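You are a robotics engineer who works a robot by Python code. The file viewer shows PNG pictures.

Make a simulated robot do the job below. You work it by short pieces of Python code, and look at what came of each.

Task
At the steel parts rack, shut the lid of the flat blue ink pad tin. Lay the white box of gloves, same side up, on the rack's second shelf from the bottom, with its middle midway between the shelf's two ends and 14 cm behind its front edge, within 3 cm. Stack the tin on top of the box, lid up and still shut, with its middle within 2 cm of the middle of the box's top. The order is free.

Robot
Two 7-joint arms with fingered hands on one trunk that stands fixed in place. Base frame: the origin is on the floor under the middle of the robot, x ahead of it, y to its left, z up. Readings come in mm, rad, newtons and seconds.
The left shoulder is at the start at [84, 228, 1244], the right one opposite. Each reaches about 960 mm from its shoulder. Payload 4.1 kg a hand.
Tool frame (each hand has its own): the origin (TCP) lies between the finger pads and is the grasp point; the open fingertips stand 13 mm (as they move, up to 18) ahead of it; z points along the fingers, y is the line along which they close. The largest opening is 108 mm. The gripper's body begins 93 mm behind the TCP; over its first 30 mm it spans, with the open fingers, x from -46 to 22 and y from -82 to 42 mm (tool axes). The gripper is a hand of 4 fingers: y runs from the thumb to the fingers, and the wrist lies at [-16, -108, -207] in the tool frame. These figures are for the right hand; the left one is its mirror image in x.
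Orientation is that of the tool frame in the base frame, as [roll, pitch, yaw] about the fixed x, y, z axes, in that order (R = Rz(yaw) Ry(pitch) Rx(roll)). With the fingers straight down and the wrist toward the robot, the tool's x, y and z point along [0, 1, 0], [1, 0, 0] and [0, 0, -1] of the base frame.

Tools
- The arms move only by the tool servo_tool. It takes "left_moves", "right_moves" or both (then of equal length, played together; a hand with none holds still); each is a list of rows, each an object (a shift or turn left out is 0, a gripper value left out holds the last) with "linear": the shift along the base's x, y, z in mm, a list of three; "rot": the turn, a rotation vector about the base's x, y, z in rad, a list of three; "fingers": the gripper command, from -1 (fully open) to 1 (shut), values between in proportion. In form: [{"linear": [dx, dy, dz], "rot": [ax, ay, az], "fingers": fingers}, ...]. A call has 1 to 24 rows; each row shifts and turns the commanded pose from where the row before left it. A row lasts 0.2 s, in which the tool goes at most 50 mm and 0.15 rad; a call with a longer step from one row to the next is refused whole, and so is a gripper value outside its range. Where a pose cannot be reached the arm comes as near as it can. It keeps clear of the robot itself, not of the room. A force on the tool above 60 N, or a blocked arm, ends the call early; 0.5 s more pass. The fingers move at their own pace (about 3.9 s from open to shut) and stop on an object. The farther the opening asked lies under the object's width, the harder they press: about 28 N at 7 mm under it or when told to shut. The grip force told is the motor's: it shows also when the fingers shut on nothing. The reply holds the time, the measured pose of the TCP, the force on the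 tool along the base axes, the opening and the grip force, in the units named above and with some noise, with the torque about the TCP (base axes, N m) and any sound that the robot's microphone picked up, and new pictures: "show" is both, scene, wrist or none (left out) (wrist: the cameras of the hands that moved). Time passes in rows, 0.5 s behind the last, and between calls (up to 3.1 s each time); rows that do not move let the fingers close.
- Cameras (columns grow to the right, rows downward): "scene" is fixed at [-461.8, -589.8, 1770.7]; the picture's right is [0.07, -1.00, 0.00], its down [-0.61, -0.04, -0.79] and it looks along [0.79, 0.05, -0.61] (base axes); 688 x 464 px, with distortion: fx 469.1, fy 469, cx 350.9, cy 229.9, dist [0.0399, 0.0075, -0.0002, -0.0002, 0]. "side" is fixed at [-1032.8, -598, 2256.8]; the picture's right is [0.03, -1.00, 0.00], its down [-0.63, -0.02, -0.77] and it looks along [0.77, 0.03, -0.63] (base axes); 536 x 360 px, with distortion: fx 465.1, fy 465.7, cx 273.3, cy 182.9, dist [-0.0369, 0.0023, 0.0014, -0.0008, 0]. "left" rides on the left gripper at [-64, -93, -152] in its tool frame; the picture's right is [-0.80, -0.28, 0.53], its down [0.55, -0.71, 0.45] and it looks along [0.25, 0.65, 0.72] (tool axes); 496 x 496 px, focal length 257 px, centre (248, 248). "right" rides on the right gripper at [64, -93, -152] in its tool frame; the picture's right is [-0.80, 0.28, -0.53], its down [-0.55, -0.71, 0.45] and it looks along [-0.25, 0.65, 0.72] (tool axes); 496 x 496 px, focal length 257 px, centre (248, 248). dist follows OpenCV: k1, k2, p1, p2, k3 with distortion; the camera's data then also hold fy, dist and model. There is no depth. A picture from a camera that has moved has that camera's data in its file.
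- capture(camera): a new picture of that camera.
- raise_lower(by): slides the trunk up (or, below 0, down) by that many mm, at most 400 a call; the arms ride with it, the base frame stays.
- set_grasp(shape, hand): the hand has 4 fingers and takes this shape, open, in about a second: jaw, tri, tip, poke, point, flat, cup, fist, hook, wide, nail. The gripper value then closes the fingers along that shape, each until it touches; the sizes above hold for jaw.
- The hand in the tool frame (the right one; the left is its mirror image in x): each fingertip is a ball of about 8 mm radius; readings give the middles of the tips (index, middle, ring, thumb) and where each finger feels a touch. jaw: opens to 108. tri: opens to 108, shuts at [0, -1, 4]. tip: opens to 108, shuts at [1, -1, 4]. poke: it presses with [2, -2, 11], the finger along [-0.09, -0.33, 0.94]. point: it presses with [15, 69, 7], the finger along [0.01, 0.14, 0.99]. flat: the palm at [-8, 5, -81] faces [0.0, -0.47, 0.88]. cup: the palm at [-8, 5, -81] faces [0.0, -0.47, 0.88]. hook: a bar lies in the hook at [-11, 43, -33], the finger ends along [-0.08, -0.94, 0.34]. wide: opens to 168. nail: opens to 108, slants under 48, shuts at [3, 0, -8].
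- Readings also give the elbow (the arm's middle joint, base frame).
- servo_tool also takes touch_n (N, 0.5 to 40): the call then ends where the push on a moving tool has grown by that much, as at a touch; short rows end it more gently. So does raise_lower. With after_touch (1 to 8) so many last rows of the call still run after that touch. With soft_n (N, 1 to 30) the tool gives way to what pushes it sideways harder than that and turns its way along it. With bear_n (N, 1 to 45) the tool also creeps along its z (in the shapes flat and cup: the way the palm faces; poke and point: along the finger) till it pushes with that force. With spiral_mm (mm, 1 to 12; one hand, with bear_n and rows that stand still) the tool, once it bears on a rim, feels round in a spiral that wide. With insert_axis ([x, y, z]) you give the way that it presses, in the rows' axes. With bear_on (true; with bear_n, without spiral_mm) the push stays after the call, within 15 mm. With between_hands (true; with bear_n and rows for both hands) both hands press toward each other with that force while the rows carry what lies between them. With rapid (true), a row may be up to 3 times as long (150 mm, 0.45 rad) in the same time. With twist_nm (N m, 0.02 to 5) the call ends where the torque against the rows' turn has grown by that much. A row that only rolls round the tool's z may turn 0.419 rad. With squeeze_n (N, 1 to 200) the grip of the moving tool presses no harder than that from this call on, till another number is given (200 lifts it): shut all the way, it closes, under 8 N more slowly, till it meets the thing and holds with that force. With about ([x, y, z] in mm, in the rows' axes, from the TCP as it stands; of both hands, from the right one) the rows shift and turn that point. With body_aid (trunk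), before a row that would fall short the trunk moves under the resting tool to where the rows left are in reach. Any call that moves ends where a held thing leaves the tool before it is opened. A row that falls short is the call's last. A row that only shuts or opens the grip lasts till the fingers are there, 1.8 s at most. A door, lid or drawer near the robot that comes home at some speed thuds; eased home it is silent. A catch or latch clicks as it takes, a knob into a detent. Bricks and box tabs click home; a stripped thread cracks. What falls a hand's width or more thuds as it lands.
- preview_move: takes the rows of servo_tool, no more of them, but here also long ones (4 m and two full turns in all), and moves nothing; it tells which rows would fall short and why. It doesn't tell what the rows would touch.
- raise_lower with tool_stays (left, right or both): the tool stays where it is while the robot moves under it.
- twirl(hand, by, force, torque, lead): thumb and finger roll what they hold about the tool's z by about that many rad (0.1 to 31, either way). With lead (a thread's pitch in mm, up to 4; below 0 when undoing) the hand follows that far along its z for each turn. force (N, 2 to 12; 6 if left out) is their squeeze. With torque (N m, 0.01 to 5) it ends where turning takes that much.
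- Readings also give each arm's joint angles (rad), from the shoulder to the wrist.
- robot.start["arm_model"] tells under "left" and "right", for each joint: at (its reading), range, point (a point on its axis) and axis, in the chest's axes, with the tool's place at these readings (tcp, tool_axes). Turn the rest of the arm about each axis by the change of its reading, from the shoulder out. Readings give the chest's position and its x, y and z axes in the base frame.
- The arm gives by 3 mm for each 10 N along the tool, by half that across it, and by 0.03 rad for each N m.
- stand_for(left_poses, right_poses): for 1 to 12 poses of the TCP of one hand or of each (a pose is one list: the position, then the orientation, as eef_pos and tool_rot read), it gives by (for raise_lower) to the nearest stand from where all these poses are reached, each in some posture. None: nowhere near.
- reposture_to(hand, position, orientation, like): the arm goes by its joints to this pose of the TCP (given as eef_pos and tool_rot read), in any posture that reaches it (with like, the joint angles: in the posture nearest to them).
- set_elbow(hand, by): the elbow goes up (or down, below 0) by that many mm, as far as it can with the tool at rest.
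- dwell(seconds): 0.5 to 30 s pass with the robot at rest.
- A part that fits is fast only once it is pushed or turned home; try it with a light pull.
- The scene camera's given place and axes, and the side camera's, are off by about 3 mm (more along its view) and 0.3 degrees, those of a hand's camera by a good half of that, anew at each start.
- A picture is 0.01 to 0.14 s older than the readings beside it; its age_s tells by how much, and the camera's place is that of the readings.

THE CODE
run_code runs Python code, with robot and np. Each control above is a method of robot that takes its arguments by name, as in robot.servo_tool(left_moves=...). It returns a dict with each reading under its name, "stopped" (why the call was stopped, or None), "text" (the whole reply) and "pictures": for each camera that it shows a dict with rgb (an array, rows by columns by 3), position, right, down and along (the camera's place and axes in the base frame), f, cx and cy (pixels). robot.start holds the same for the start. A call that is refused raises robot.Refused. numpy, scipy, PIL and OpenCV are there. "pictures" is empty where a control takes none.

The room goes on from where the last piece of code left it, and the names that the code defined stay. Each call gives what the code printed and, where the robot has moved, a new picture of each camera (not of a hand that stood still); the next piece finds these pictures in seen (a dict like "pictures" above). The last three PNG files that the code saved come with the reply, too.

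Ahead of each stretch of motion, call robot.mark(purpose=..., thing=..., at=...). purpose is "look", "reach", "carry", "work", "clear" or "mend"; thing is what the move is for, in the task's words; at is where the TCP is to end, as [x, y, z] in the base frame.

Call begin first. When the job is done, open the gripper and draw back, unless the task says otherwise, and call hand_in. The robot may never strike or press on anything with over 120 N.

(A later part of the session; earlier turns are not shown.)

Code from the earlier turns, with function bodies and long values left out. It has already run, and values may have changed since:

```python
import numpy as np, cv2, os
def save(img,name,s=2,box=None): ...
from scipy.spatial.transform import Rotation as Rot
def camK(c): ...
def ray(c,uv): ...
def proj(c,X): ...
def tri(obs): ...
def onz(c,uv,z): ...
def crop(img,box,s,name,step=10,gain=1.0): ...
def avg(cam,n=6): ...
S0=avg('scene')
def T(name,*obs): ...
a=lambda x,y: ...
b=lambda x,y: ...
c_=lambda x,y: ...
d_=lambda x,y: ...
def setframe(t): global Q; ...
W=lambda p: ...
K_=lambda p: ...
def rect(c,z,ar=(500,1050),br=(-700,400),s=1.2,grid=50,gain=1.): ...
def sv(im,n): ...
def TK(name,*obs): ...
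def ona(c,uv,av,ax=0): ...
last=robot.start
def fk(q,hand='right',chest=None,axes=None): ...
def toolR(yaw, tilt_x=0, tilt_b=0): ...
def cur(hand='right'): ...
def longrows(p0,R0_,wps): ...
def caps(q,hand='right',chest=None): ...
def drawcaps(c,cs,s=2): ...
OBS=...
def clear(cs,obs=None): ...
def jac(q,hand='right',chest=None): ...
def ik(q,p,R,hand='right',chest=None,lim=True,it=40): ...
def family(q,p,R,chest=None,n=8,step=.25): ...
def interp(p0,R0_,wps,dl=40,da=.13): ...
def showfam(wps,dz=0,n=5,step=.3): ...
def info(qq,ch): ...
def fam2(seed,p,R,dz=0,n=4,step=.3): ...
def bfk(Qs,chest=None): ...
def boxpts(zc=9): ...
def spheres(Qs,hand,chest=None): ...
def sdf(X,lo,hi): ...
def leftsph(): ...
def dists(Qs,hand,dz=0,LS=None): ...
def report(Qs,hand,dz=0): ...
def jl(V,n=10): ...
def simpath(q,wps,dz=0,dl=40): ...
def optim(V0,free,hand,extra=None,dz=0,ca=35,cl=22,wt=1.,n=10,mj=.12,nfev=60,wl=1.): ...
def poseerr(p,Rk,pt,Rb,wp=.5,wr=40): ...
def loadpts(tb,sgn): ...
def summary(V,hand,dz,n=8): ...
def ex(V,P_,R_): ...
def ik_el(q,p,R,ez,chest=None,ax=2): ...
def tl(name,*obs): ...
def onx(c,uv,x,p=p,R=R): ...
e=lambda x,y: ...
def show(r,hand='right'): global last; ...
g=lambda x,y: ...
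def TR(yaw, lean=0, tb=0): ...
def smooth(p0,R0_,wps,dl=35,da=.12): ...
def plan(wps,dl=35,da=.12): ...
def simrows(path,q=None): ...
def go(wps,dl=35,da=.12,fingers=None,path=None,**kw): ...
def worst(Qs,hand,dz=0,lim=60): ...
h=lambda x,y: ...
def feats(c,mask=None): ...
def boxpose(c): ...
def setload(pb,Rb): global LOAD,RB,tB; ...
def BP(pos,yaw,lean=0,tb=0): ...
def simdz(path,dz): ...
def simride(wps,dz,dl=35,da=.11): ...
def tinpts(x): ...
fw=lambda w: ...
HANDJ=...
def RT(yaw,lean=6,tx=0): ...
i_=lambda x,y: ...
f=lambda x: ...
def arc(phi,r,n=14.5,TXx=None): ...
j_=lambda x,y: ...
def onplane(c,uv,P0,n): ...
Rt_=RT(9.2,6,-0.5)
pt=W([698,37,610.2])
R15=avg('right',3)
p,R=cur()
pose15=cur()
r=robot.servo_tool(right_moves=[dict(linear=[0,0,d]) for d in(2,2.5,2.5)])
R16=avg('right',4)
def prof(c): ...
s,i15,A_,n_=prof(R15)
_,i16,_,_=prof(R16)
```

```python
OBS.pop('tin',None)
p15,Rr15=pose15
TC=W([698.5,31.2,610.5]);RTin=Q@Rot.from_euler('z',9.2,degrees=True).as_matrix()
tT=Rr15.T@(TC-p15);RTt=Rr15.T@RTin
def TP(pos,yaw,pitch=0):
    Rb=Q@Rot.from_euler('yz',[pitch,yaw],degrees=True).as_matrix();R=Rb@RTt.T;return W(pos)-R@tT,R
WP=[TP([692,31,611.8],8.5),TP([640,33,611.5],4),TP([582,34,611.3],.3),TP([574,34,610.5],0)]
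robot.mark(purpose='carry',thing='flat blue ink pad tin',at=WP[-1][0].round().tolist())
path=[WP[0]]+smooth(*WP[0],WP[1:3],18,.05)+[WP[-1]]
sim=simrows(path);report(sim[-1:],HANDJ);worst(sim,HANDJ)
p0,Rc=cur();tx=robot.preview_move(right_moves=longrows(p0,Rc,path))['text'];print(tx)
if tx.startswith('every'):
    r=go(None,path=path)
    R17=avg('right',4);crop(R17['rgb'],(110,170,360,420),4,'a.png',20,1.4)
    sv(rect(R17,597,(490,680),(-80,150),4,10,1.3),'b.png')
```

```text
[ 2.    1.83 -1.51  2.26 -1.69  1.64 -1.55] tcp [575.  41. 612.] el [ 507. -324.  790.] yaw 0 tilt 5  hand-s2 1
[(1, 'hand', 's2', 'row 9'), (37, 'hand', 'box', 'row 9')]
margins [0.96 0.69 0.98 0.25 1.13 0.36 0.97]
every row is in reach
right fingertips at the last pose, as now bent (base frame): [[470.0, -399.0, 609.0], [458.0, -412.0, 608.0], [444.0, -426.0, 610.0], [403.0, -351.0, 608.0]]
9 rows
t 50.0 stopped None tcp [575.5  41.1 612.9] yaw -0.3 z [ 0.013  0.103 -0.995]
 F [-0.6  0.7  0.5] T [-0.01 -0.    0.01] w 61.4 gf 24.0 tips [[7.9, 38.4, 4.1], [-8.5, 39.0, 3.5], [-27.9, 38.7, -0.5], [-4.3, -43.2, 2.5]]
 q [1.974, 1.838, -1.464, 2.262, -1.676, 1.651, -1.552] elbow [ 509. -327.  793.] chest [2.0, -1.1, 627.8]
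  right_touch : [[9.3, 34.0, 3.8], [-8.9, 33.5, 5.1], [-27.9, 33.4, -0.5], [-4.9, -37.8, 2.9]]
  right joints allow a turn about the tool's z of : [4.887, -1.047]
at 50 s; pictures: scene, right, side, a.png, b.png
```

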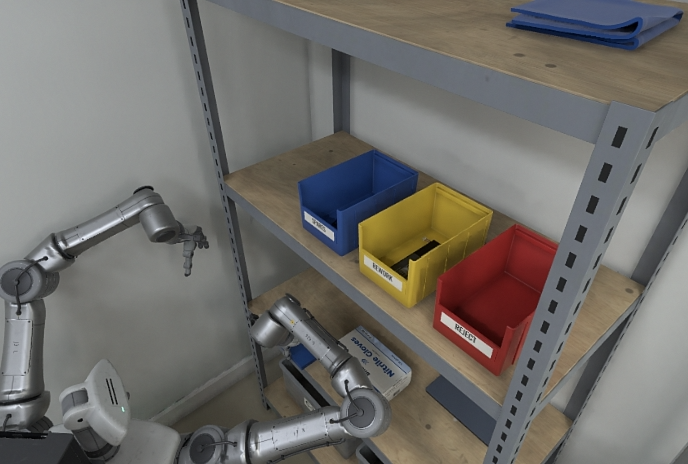

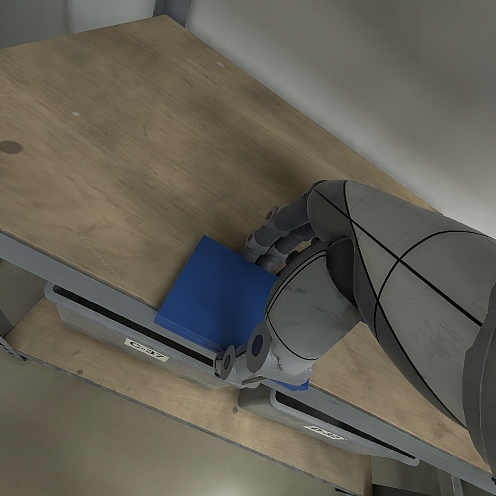

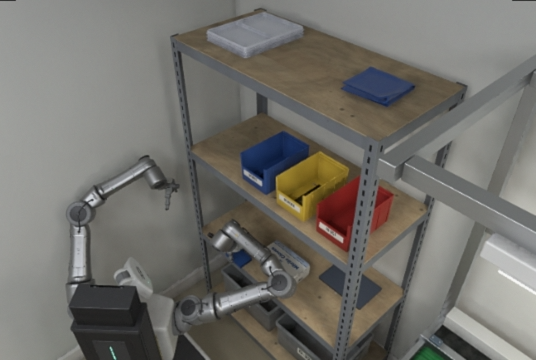

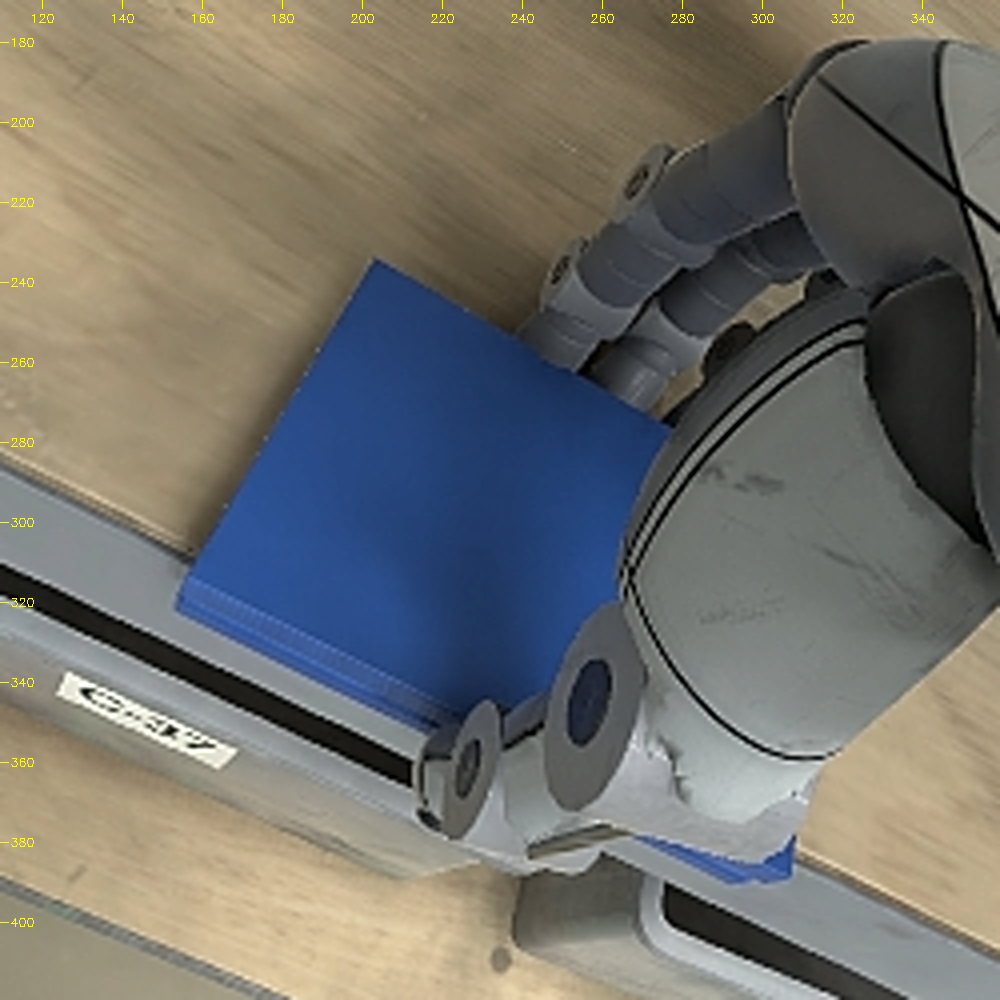

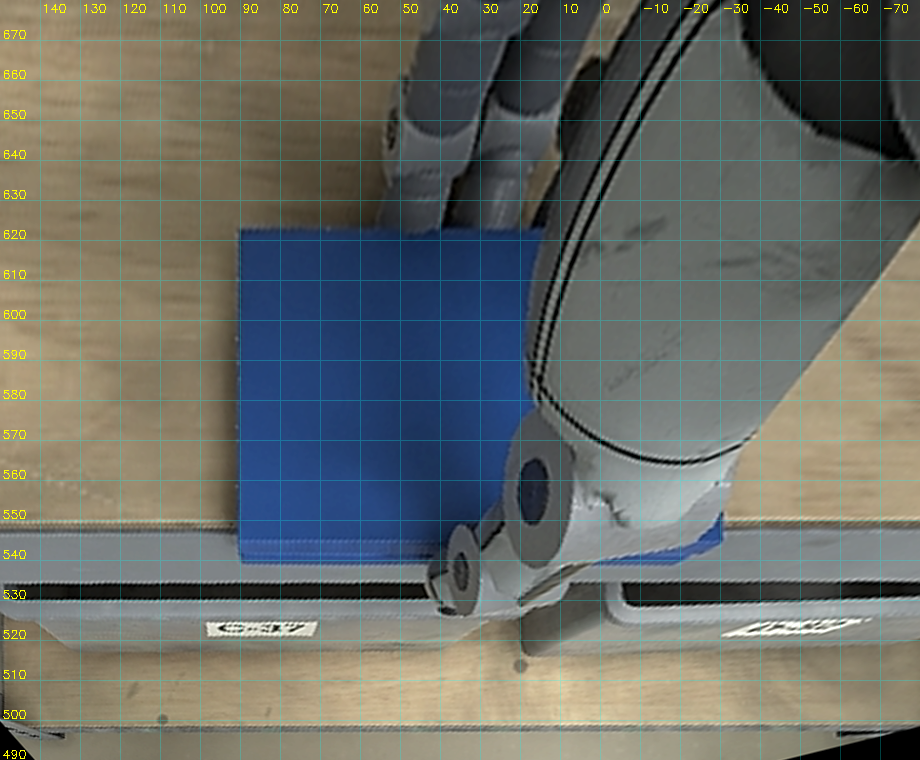

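```python
Rt_=RT(0,6,-6.6);pt=W([574.8,40.7,608.4])
for t in last['right_fingertips']:print(K_(pt+Rt_@np.array(t)))
robot.mark(purpose='reach',thing='flat blue ink pad tin',at=pt.round().tolist())
p0,Rc=cur()
path=[(p0,Rc)]+smooth(p0,Rc,[(pt,Rt_)],10,.04)+[(pt,Rt_)]*3
r=go(None,path=path,fingers=lambda i,n:fw(82) if i<n-2 else 1,squeeze_n=20)
R18=avg('right',4);pose18=cur()
p,R=cur()
for t in last['right_fingertips']:print(K_(p+R@np.array(t)))
for t in last.get('right_touch',[]):print('touch',None if t is None else K_(p+R@np.array(t)))
crop(R18['rgb'],(110,170,360,420),4,'a.png',20,1.4)
```

```text
[613.319  48.985 609.583]
[614.044  32.612 608.542]
[613.522  12.901 610.445]
[532.224  36.685 600.518]
7 rows
t 54.1 stopped None tcp [574.7  39.  608.6] yaw 0.1 z [ 0.114  0.105 -0.988]
 F [-0.   0.6  0.2] T [-0.01  0.01 -0.03] w 63.9 gf 19.9 tips [[8.4, 42.9, 4.2], [-11.0, 42.1, 4.2], [-27.9, 41.9, 0.3], [-4.1, -40.7, 2.9]]
 q [1.97, 1.833, -1.452, 2.342, -1.763, 1.667, -1.489] elbow [ 510. -322.  789.] chest [1.9, -1.1, 627.8]
  left_mean force : [-0.05, -0.22, 0.05]
  right_mean force : [-0.08, 0.14, 0.22]
  right_touch : [[7.6, 36.9, 3.9], [-9.8, 36.3, 3.7], [-28.0, 37.6, 0.1], [-3.6, -35.0, 3.0]]
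  right joints allow a turn about the tool's z of : [4.887, -1.047]
  heard : thud
[617.638  47.864 610.244]
[617.125  28.569 608.138]
[616.728  11.353 610.214]
[534.624  35.085 600.64 ]
touch [611.655  47.022 609.769]
touch [611.289  29.695 608.091]
touch [612.435  11.222 609.908]
touch [540.291  35.607 601.247]
at 54 s; pictures: scene, right, side, a.png
```

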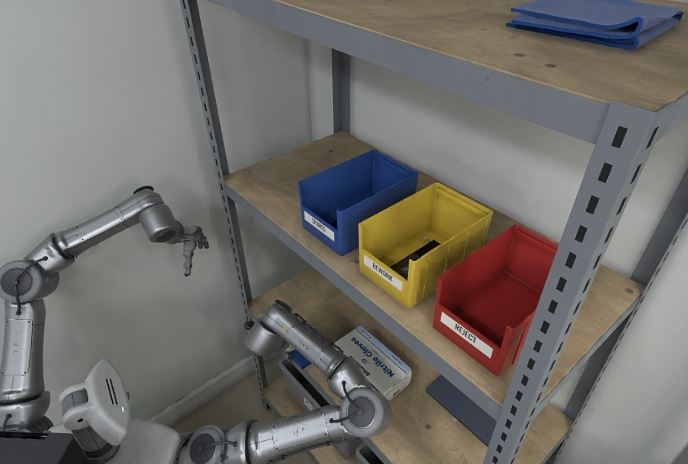

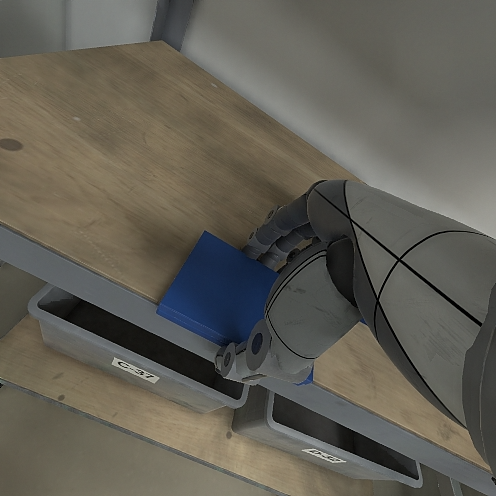

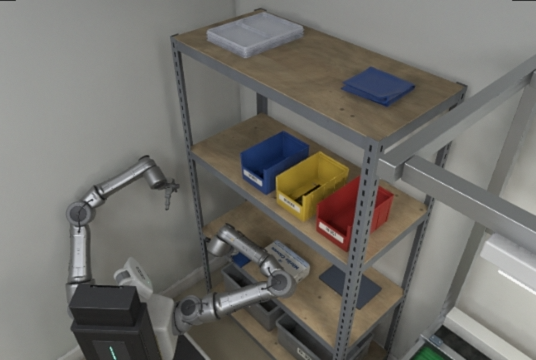

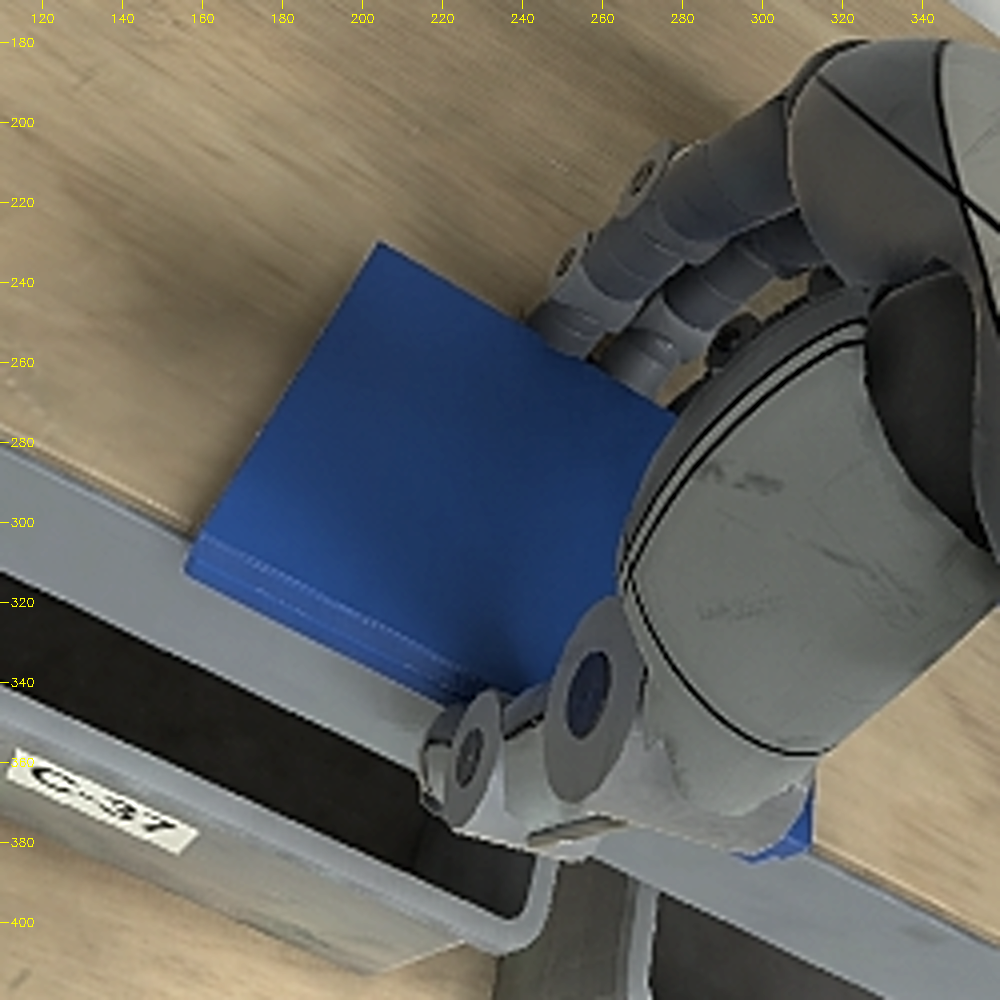

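```python
robot.mark(purpose='carry',thing='flat blue ink pad tin',at=W([686,-146,679]).round().tolist())
p0,Rc=cur()
r=go(None,path=[(p0+W(d),Rc) for d in([0,0,3],[2,0,7],[6,0,12])])
R19=avg('right',4)
sv(np.hstack([cv2.resize(np.clip(c['rgb'][220:400,140:320]*1.6,0,255).astype(np.uint8),None,fx=4,fy=4,interpolation=cv2.INTER_CUBIC) for c in(R18,R19)]),'a.png')
```

```text
3 rows
t 55.2 stopped None tcp [580.3  40.2 619.6] yaw 0.1 z [ 0.114  0.105 -0.988]
 F [-0.3 -0.  -0.2] T [ 0.   -0.01 -0.02] w 63.8 gf 20.2 tips [[9.1, 41.1, 3.9], [-11.0, 42.1, 4.2], [-27.9, 41.9, 0.3], [-4.1, -40.7, 2.9]]
 q [1.979, 1.834, -1.438, 2.311, -1.752, 1.676, -1.524] elbow [ 506. -326.  790.] chest [2.0, -1.2, 627.8]
  right_touch : [[8.1, 37.0, 3.3], [-9.5, 36.1, 4.2], [-28.1, 36.8, 0.4], [-4.3, -34.5, 3.0]]
  right joints allow a turn about the tool's z of : [4.887, -1.047]
at 55 s; pictures: scene, right, side, a.png
```

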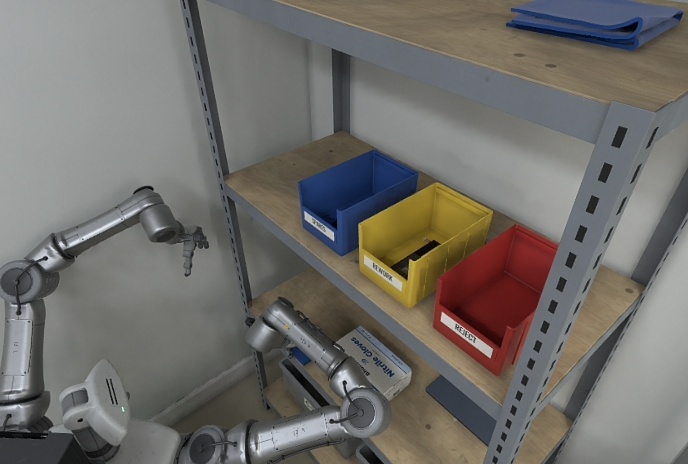

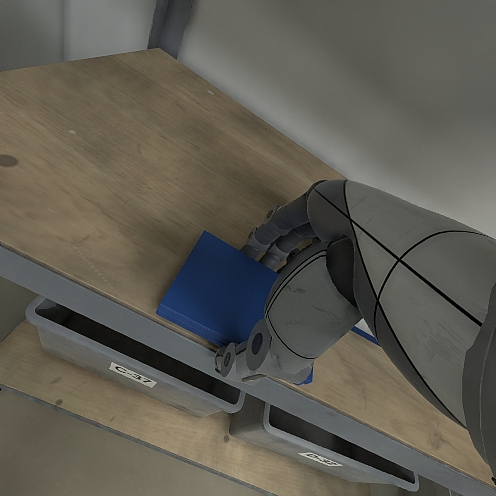

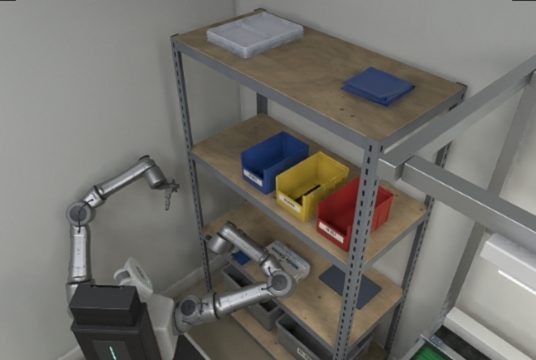

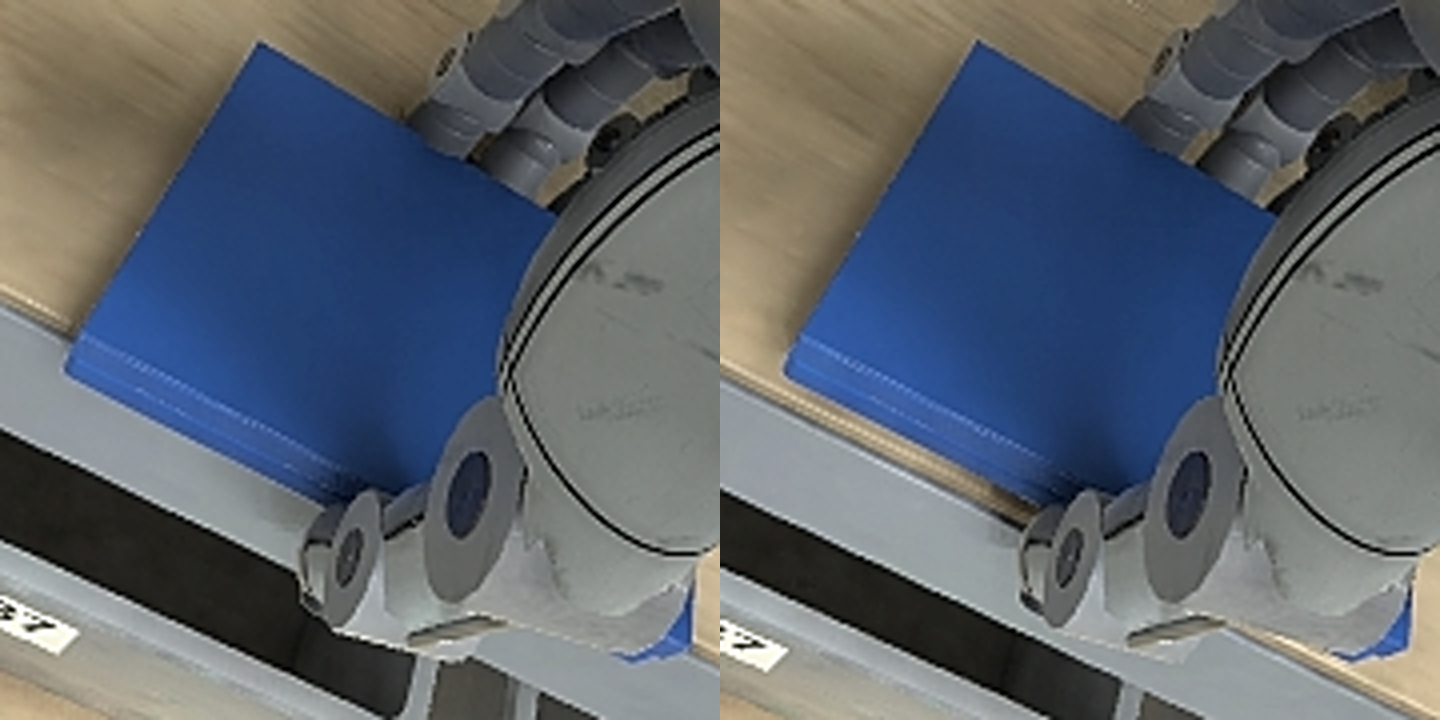

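```python
k_=lambda x,y:(140+(x+.5)/4-.5,220+(y+.5)/4-.5)
BL=K_(onz(R18,k_(260,41),610.5));FL=K_(onz(R18,k_(77,336),610.5));FR=K_(onz(R18,k_(694,647),610.5));print(BL,FL,FR)
tc=(BL+FR)/2;yw=np.degrees(np.arctan2(FR[0]-FL[0],FL[1]-FR[1]));print(tc,yw)
tT=pose18[1].T@(W(tc)-pose18[0]);RTt=pose18[1].T@Q@Rot.from_euler('z',yw,degrees=True).as_matrix()
B=np.array([[x,y,z] for x in(-36,0,36) for y in(-55,0,55) for z in(0,-14)])
HANDT=np.array([[-4,-41,5,9],[-6,-45,-20,11],[-7,-40,-50,16],[9,42,5,9],[-10,42,5,9],[-28,42,1,9],[12,45,-45,12],[-34,45,-45,12],[-13,0,-105,40],[-14,-45,-135,42],[64,-96,-158,20],[30,-90,-160,15]],float)
LT=np.vstack([HANDT,np.c_[B@RTt.T+tT,np.zeros(len(B))]])
WP=[TP([603,22,672],0,2),TP([640,-40,702],0,4.5),TP([680,-135,700],.2,5.7),TP([686.5,-152.7,689],.3,5.7)]
path=plan(WP,25,.06);sim=simrows(path);report(sim,LT);worst(sim,LT)
p0,Rc=cur();tx=robot.preview_move(right_moves=longrows(p0,Rc,path))['text'];print(tx)
if tx.startswith('every'):
    r=go(None,path=path)
    R20=avg('right',4);S20=avg('scene',3);save(R20['rgb'],'a.png',2)
    sv(rect(R20,663,(600,780),(-280,-20),3.5,20,1.1),'b.png')
```

```text
[615.62   89.288 610.5  ] [542.102  89.982 610.5  ] [542.726 -22.204 610.5  ]
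[579.173  33.542 610.5  ] 0.3185476202089364
[ 1.98  1.83 -1.44  2.31 -1.75  1.68 -1.52] tcp [577.  39. 621.] el [ 506. -324.  791.] yaw 0 tilt 8  hand-s2 7 load-s2 11
[ 2.    1.84 -1.42  2.24 -1.72  1.69 -1.6 ] tcp [586.  38. 642.] el [ 505. -326.  792.] yaw 0 tilt 8  hand-s2 26 load-box 24
[ 2.02  1.85 -1.41  2.18 -1.69  1.72 -1.67] tcp [595.  31. 664.] el [ 501. -330.  791.] yaw 0 tilt 7  hand-box 41 load-box 17
[ 2.04  1.88 -1.4   2.12 -1.67  1.73 -1.76] tcp [606.  18. 680.] el [ 496. -339.  788.] yaw 0 tilt 7  hand-box 31 load-box 5
[ 2.04  1.92 -1.39  2.07 -1.66  1.73 -1.84] tcp [617.   1. 691.] el [ 487. -351.  782.] yaw 0 tilt 6  hand-box 23 load-box 12
[ 2.05  1.96 -1.39  2.03 -1.65  1.73 -1.93] tcp [628. -19. 698.] el [ 478. -363.  775.] yaw 0 tilt 6  hand-box 23 load-box 19
[ 2.04  2.01 -1.39  1.99 -1.65  1.72 -2.01] tcp [638. -40. 700.] el [ 468. -376.  766.] yaw 0 tilt 6  hand-box 22 load-box 21
[ 2.04  2.06 -1.4   1.97 -1.65  1.7  -2.08] tcp [648. -62. 700.] el [ 457. -388.  758.] yaw 0 tilt 6  hand-box 22 load-box 20
[ 2.04  2.11 -1.4   1.93 -1.65  1.69 -2.16] tcp [657. -84. 700.] el [ 446. -399.  750.] yaw 0 tilt 6  hand-box 21 load-box 20
[ 2.04  2.15 -1.41  1.9  -1.65  1.67 -2.23] tcp [ 666. -106.  700.] el [ 436. -409.  742.] yaw 0 tilt 6  hand-box 20 load-box 19
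[ 2.03  2.19 -1.42  1.87 -1.65  1.66 -2.3 ] tcp [ 675. -128.  699.] el [ 426. -418.  734.] yaw 0 tilt 6  hand-box 19 load-box 18
[ 2.03  2.23 -1.44  1.86 -1.66  1.62 -2.36] tcp [ 682. -147.  688.] el [ 414. -427.  726.] yaw 0 tilt 6  hand-box 8 load-box 7
[(5, 'load', 'box', 'row 3'), (7, 'hand', 's2', 'row 0'), (8, 'hand', 'box', 'row 11'), (11, 'load', 's2', 'row 0'), (55, 'wrist', 's3', 'row 6')]
margins [0.92 0.33 1.12 0.2  1.11 0.28 0.65]
every row is in reach
right fingertips at the last pose, as now bent (base frame): [[414.0, -609.0, 685.0], [402.0, -623.0, 683.0], [389.0, -636.0, 685.0], [347.0, -560.0, 684.0]]
11 rows
t 57.9 stopped None tcp [ 683.7 -147.   687.9] yaw -0.1 z [ 0.018  0.101 -0.995]
 F [-0.4 -0.2 -1.3] T [0.01 0.01 0.01] w 63.6 gf 20.0 tips [[9.1, 41.1, 3.9], [-11.0, 42.1, 4.2], [-26.9, 42.7, -0.2], [-4.1, -40.7, 2.9]]
 q [2.059, 2.236, -1.457, 1.866, -1.667, 1.637, -2.354] elbow [ 420. -426.  723.] chest [1.7, -1.5, 628.3]
  right_touch : [[8.9, 37.0, 4.2], [-10.3, 35.9, 3.5], [-27.3, 36.8, 0.0], [-4.3, -35.5, 3.6]]
  right joints allow a turn about the tool's z of : [0.698, -0.524]
at 58 s; pictures: scene, right, side, a.png, b.png
```

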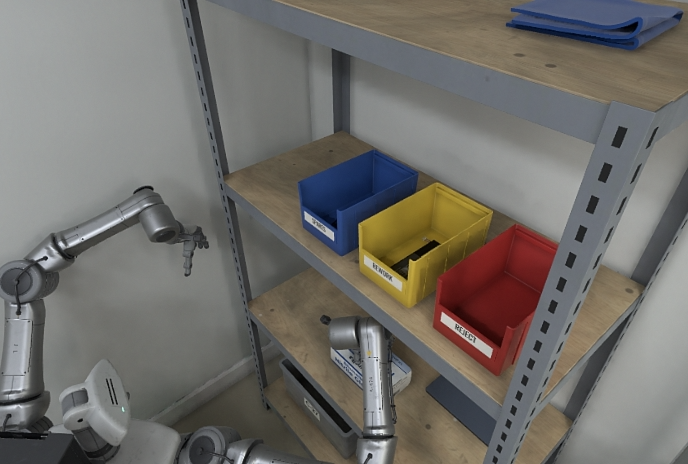

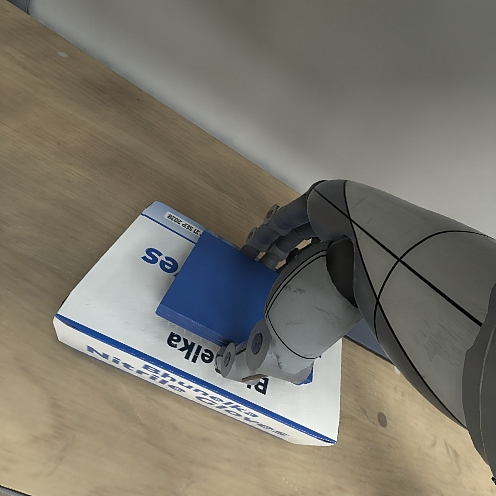

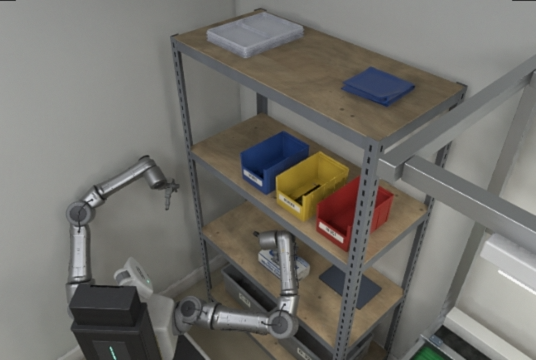

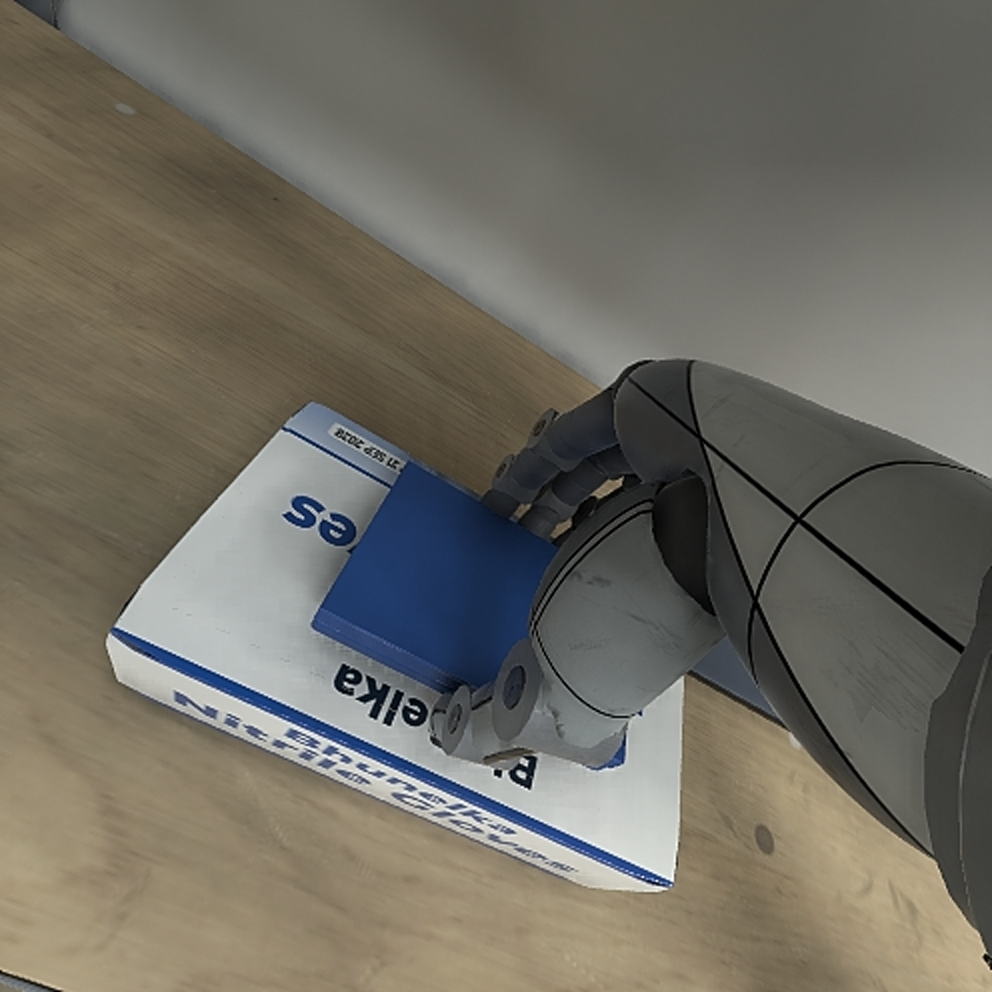

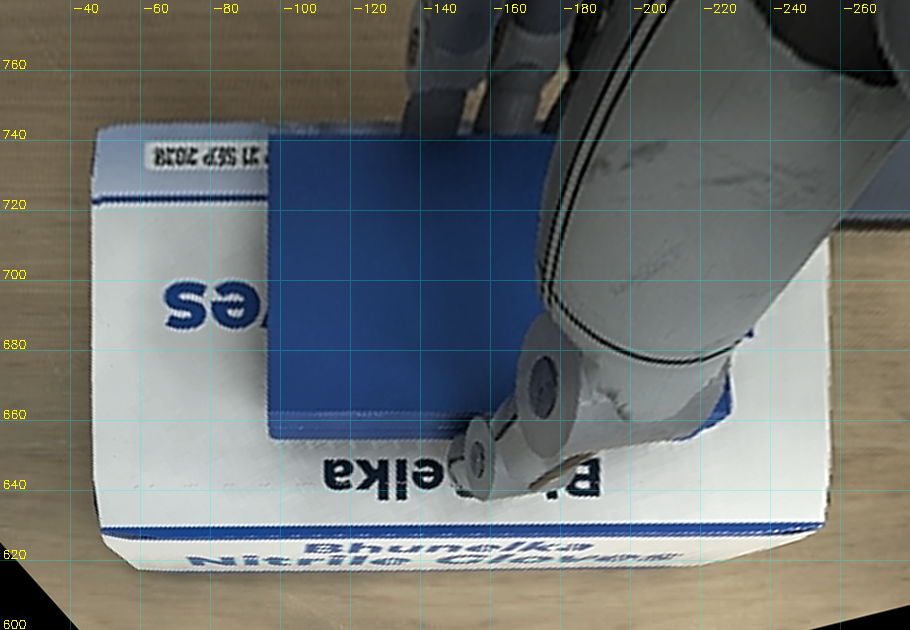

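```python
p,R=cur();print(K_(p+R@tT))
r=robot.servo_tool(right_moves=[dict(linear=[0,0,-d]) for d in(3,2.5,1.5,1.2,1.2,1.2,1.2,1.2,1.2)],touch_n=2.5);show(r)
p,R=cur();print(K_(p+R@tT))
for t in last['right_fingertips']:print(K_(p+R@np.array(t)))
R21=avg('right',3);crop(R21['rgb'],(110,170,360,420),4,'a.png',20,1.2)
```

```text
[ 688.347 -152.443  689.374]
t 59.9 stopped stopped in row 8 (right hand): the force on the tool changed by as much as was asked; the commanded pose now lies on the row's line, as far along as the tool got tcp [ 682.6 -147.6  677.5] yaw -0.0 z [ 0.018  0.1   -0.995]
 F [0.1 0.6 1.2] T [-0.01 -0.09 -0.01] w 63.6 gf 20.2 tips [[9.1, 41.1, 3.9], [-11.0, 42.1, 4.2], [-27.7, 42.9, 0.9], [-4.1, -40.7, 2.9]]
 q [2.046, 2.25, -1.47, 1.888, -1.67, 1.609, -2.342] elbow [ 410. -431.  723.] chest [2.2, -2.0, 629.0]
  right_touch : [[9.0, 36.6, 4.0], [-10.9, 37.8, 5.8], [-27.3, 37.5, 0.6], [-4.5, -34.8, 2.7]]
  right joints allow a turn about the tool's z of : [0.698, -0.524]
  stopped in row 8 (right hand) : the force on the tool changed by as much as was asked; the commanded pose now lies on the row's line, as far along as the tool got
[ 687.295 -153.07   678.984]
[ 723.791 -138.21   675.289]
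[ 724.829 -158.18   673.002]
[ 725.594 -175.127  674.633]
[ 642.008 -151.423  673.453]
at 60 s; pictures: scene, right, side, a.png
```

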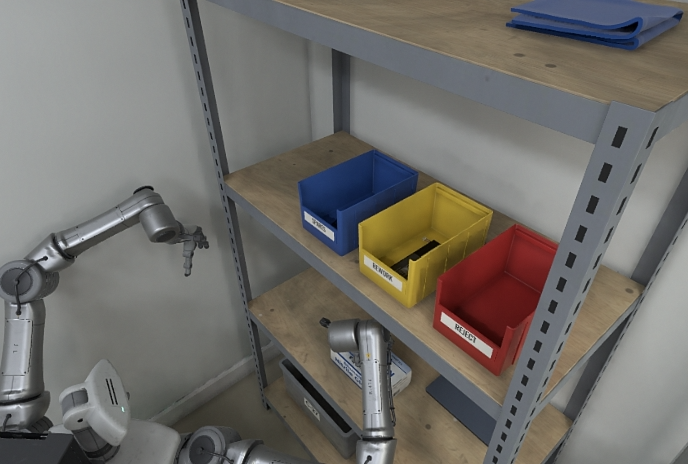

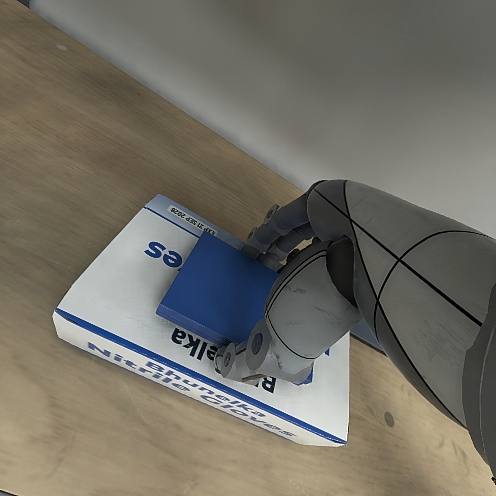

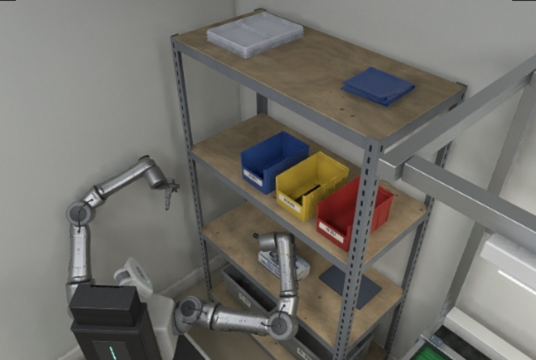

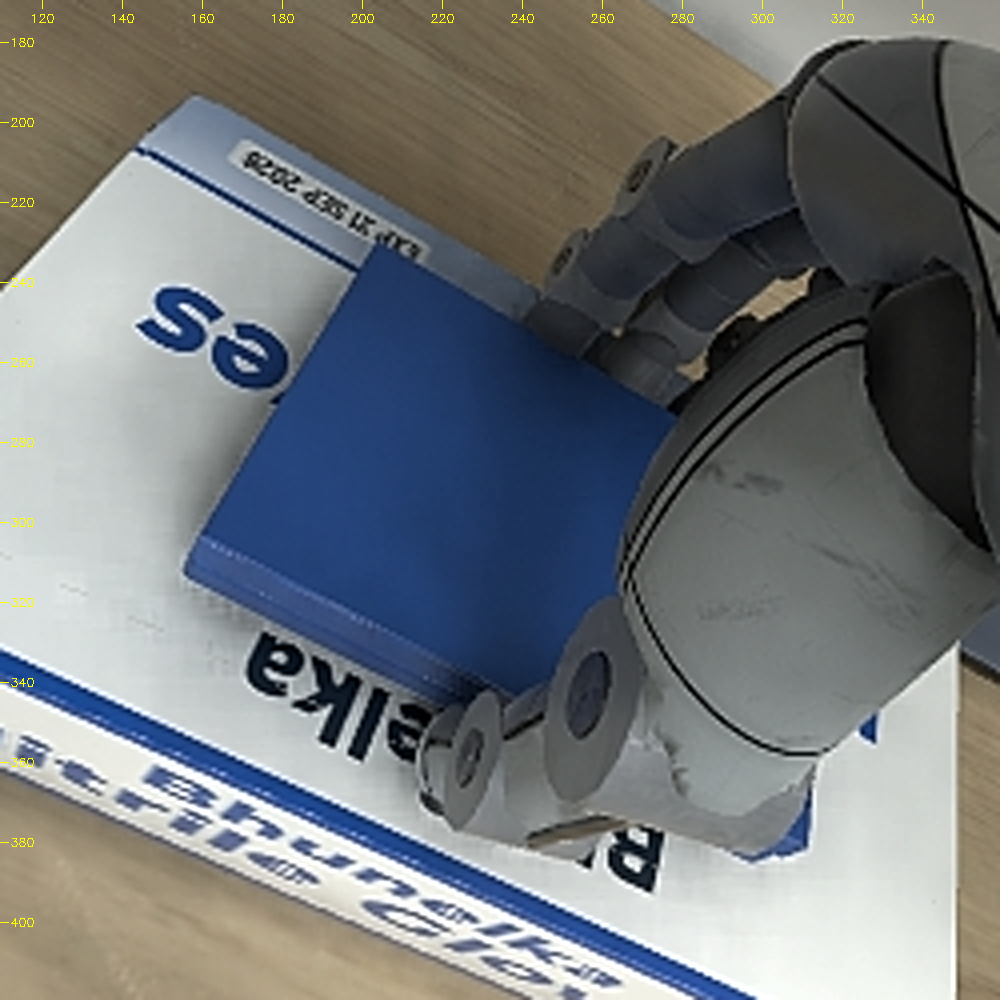

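```python
robot.mark(purpose='clear',thing='flat blue ink pad tin',at=W([470,-120,725]).round().tolist())
r=robot.servo_tool(right_moves=[dict(fingers=fw(86))]);show(r)
R22=avg('right',3);crop(R22['rgb'],(110,170,360,420),4,'a.png',20,1.2)
```

```text
t 61.8 stopped None tcp [ 682.5 -147.5  677.3] yaw -0.0 z [ 0.019  0.101 -0.995]
 F [ 0.3 -0.6 -1.1] T [ 0.01 -0.04  0.  ] w 87.8 gf 0.0 tips [[8.0, 50.9, 4.0], [-9.7, 53.3, 4.0], [-27.0, 50.8, 1.1], [-5.7, -51.8, 3.1]]
 q [2.046, 2.25, -1.471, 1.888, -1.669, 1.611, -2.342] elbow [ 411. -429.  723.] chest [2.2, -2.0, 629.1]
  left_mean force : [0.19, -0.11, 0.01]
  right_mean force : [-0.1, 0.04, 0.61]
  right_touch : [None, [-13.8, 54.4, 13.1], None, None]
  right joints allow a turn about the tool's z of : [0.698, -0.524]
at 62 s; pictures: scene, right, side, a.png
```

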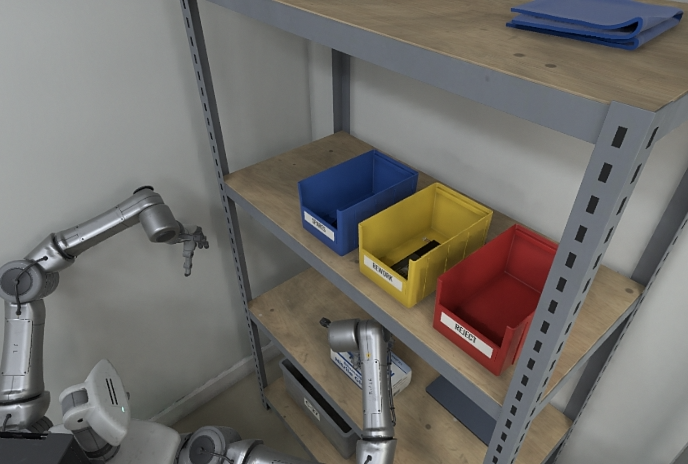

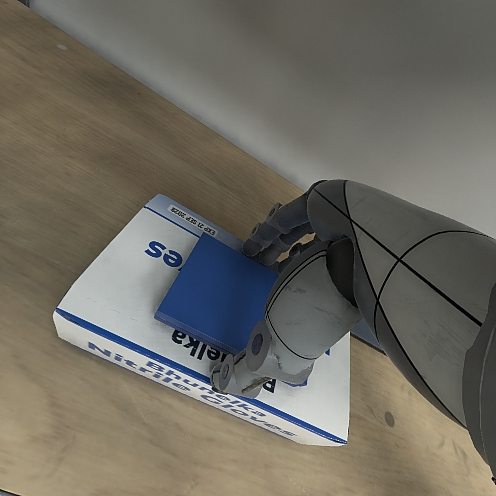

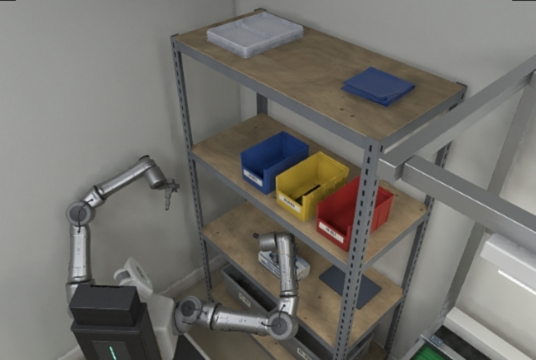

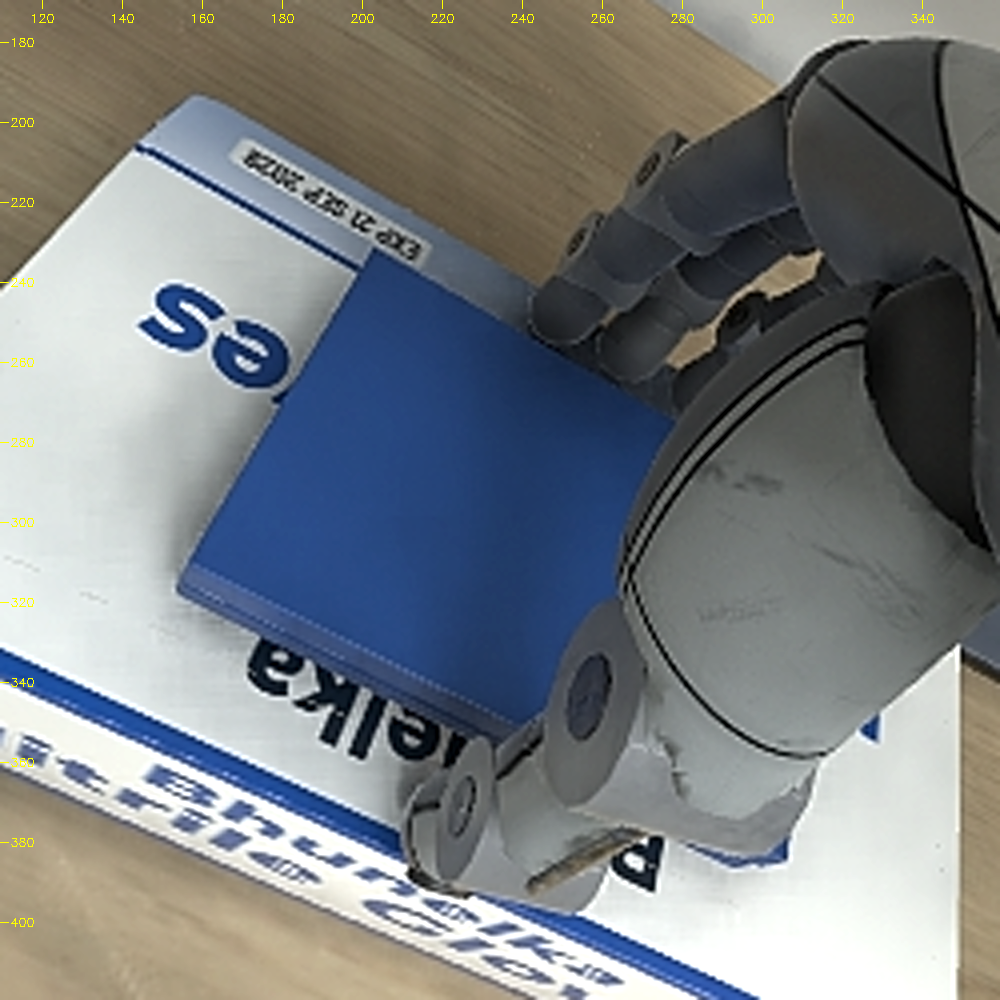

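```python
OBS['tin']=([648,-208,663],[723,-96,678])
p0,Rc=cur()
WP=[(W([682,-147.5,697]),Rc),(W([640,-158,714]),RT(0,8,-2)),(W([490,-215,725]),RT(-4,14,-6))]
robot.mark(purpose='clear',thing='flat blue ink pad tin',at=WP[-1][0].round().tolist())
path=[WP[0]]+smooth(*WP[0],WP[1:],32,.08);sim=simrows(path);report(sim,HANDJ);worst(sim[1:],HANDJ)
tx=robot.preview_move(right_moves=longrows(p0,Rc,path))['text'];print(tx)
```

```text
[ 2.05  2.25 -1.47  1.89 -1.67  1.61 -2.34] tcp [ 679. -148.  680.] el [ 411. -430.  721.] yaw 0 tilt 5  hand-box 3
[ 2.05  2.22 -1.44  1.85 -1.66  1.65 -2.36] tcp [ 682. -148.  697.] el [ 419. -425.  727.] yaw 0 tilt 5  hand-tin 16
[ 2.08  2.26 -1.39  1.9  -1.64  1.7  -2.34] tcp [ 656. -154.  710.] el [ 409. -432.  719.] yaw 0 tilt 7  hand-tin 19
[ 2.1   2.31 -1.34  1.95 -1.61  1.75 -2.32] tcp [ 628. -162.  716.] el [ 396. -441.  707.] yaw 0 tilt 8  hand-tin 25
[ 2.13  2.36 -1.29  2.01 -1.57  1.79 -2.3 ] tcp [ 600. -171.  719.] el [ 382. -449.  695.] yaw 0 tilt 10  hand-tin 29
[ 2.15  2.41 -1.24  2.06 -1.54  1.84 -2.28] tcp [ 572. -180.  722.] el [ 369. -456.  682.] yaw 0 tilt 11  hand-tin 35
[ 2.17  2.46 -1.17  2.11 -1.5   1.89 -2.26] tcp [ 544. -191.  724.] el [ 356. -461.  669.] yaw -1 tilt 12  hand-tin 52
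[ 2.19  2.5  -1.11  2.15 -1.46  1.94 -2.25] tcp [ 517. -203.  725.] el [ 343. -466.  656.] yaw -2 tilt 14  hand-box 67
[ 2.31  2.51 -1.07  2.18 -1.45  2.07 -2.22] tcp [ 490. -215.  725.] el [ 352. -462.  637.] yaw -4 tilt 15  hand-box 88
[(16, 'hand', 'tin', 'row 0'), (20, 'hand', 'box', 'row 0'), (54, 'wrist', 's3', 'row 2')]
margins [ 0.66  0.06  1.12  0.33  1.2  -0.06  0.64]
every row is in reach
right fingertips at the last pose, as now bent (base frame): [[235.0, -531.0, 729.0], [223.0, -544.0, 725.0], [208.0, -555.0, 723.0], [158.0, -464.0, 716.0]]
at 62 s; pictures: scene, side
```

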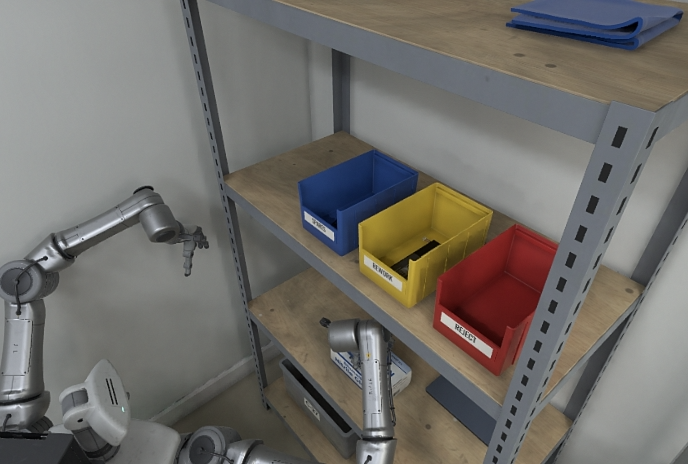

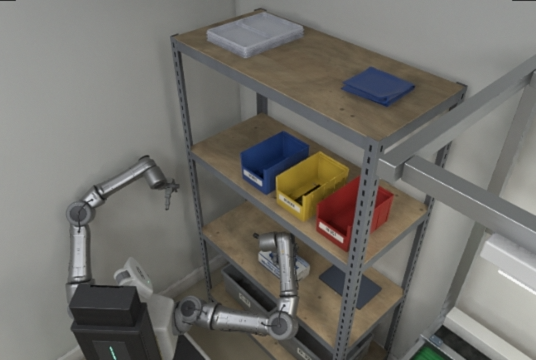

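```python
WP=[(W([682,-147.5,697]),Rc),(W([640,-158,714]),RT(0,8,-2)),(W([495,-200,725]),RT(0,16,-8))]
robot.mark(purpose='clear',thing='flat blue ink pad tin',at=WP[-1][0].round().tolist())
path=[WP[0]]+smooth(*WP[0],WP[1:],32,.08);sim=simrows(path);worst(sim[1:],HANDJ)
r=go(None,path=path,fingers=lambda i,n:fw(86) if i<1 else fw(108))
R23=avg('right',4);S23=avg('scene',4);D23=avg('side',4)
save(R23['rgb'],'a.png',2)
sv(np.vstack([np.hstack([rect(c,z,(590,790),(-290,-10),2.5,20,1.1) for z in(663,677)]) for c in(R23,S23)]),'b.png')
sv(np.hstack([S23['rgb'],np.clip(cv2.absdiff(S23['rgb'],S0['rgb']).astype(int)*3,0,255).astype(np.uint8)]),'c.png')
```

```text
[(16, 'hand', 'tin', 'row 0'), (20, 'hand', 'box', 'row 0'), (54, 'wrist', 's3', 'row 2')]
margins [ 0.55  0.06  1.12  0.32  1.2  -0.03  0.64]
8 rows
t 63.9 stopped None tcp [ 496.  -199.5  726.3] yaw -0.1 z [ 0.135  0.275 -0.952]
 F [ 0.1 -0.4  1.2] T [0.04 0.01 0.  ] w 105.3 gf 0.1 tips [[7.7, 62.1, 4.3], [-9.7, 62.2, 4.2], [-27.6, 62.3, 1.7], [-7.1, -60.6, 2.0]]
 q [2.239, 2.552, -1.063, 2.194, -1.396, 1.925, -2.253] elbow [ 333. -470.  638.] chest [2.3, -1.3, 629.5]
  right joints allow a turn about the tool's z of : [1.222, -0.873]
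at 64 s; pictures: scene, right, side, a.png, b.png, c.png
```

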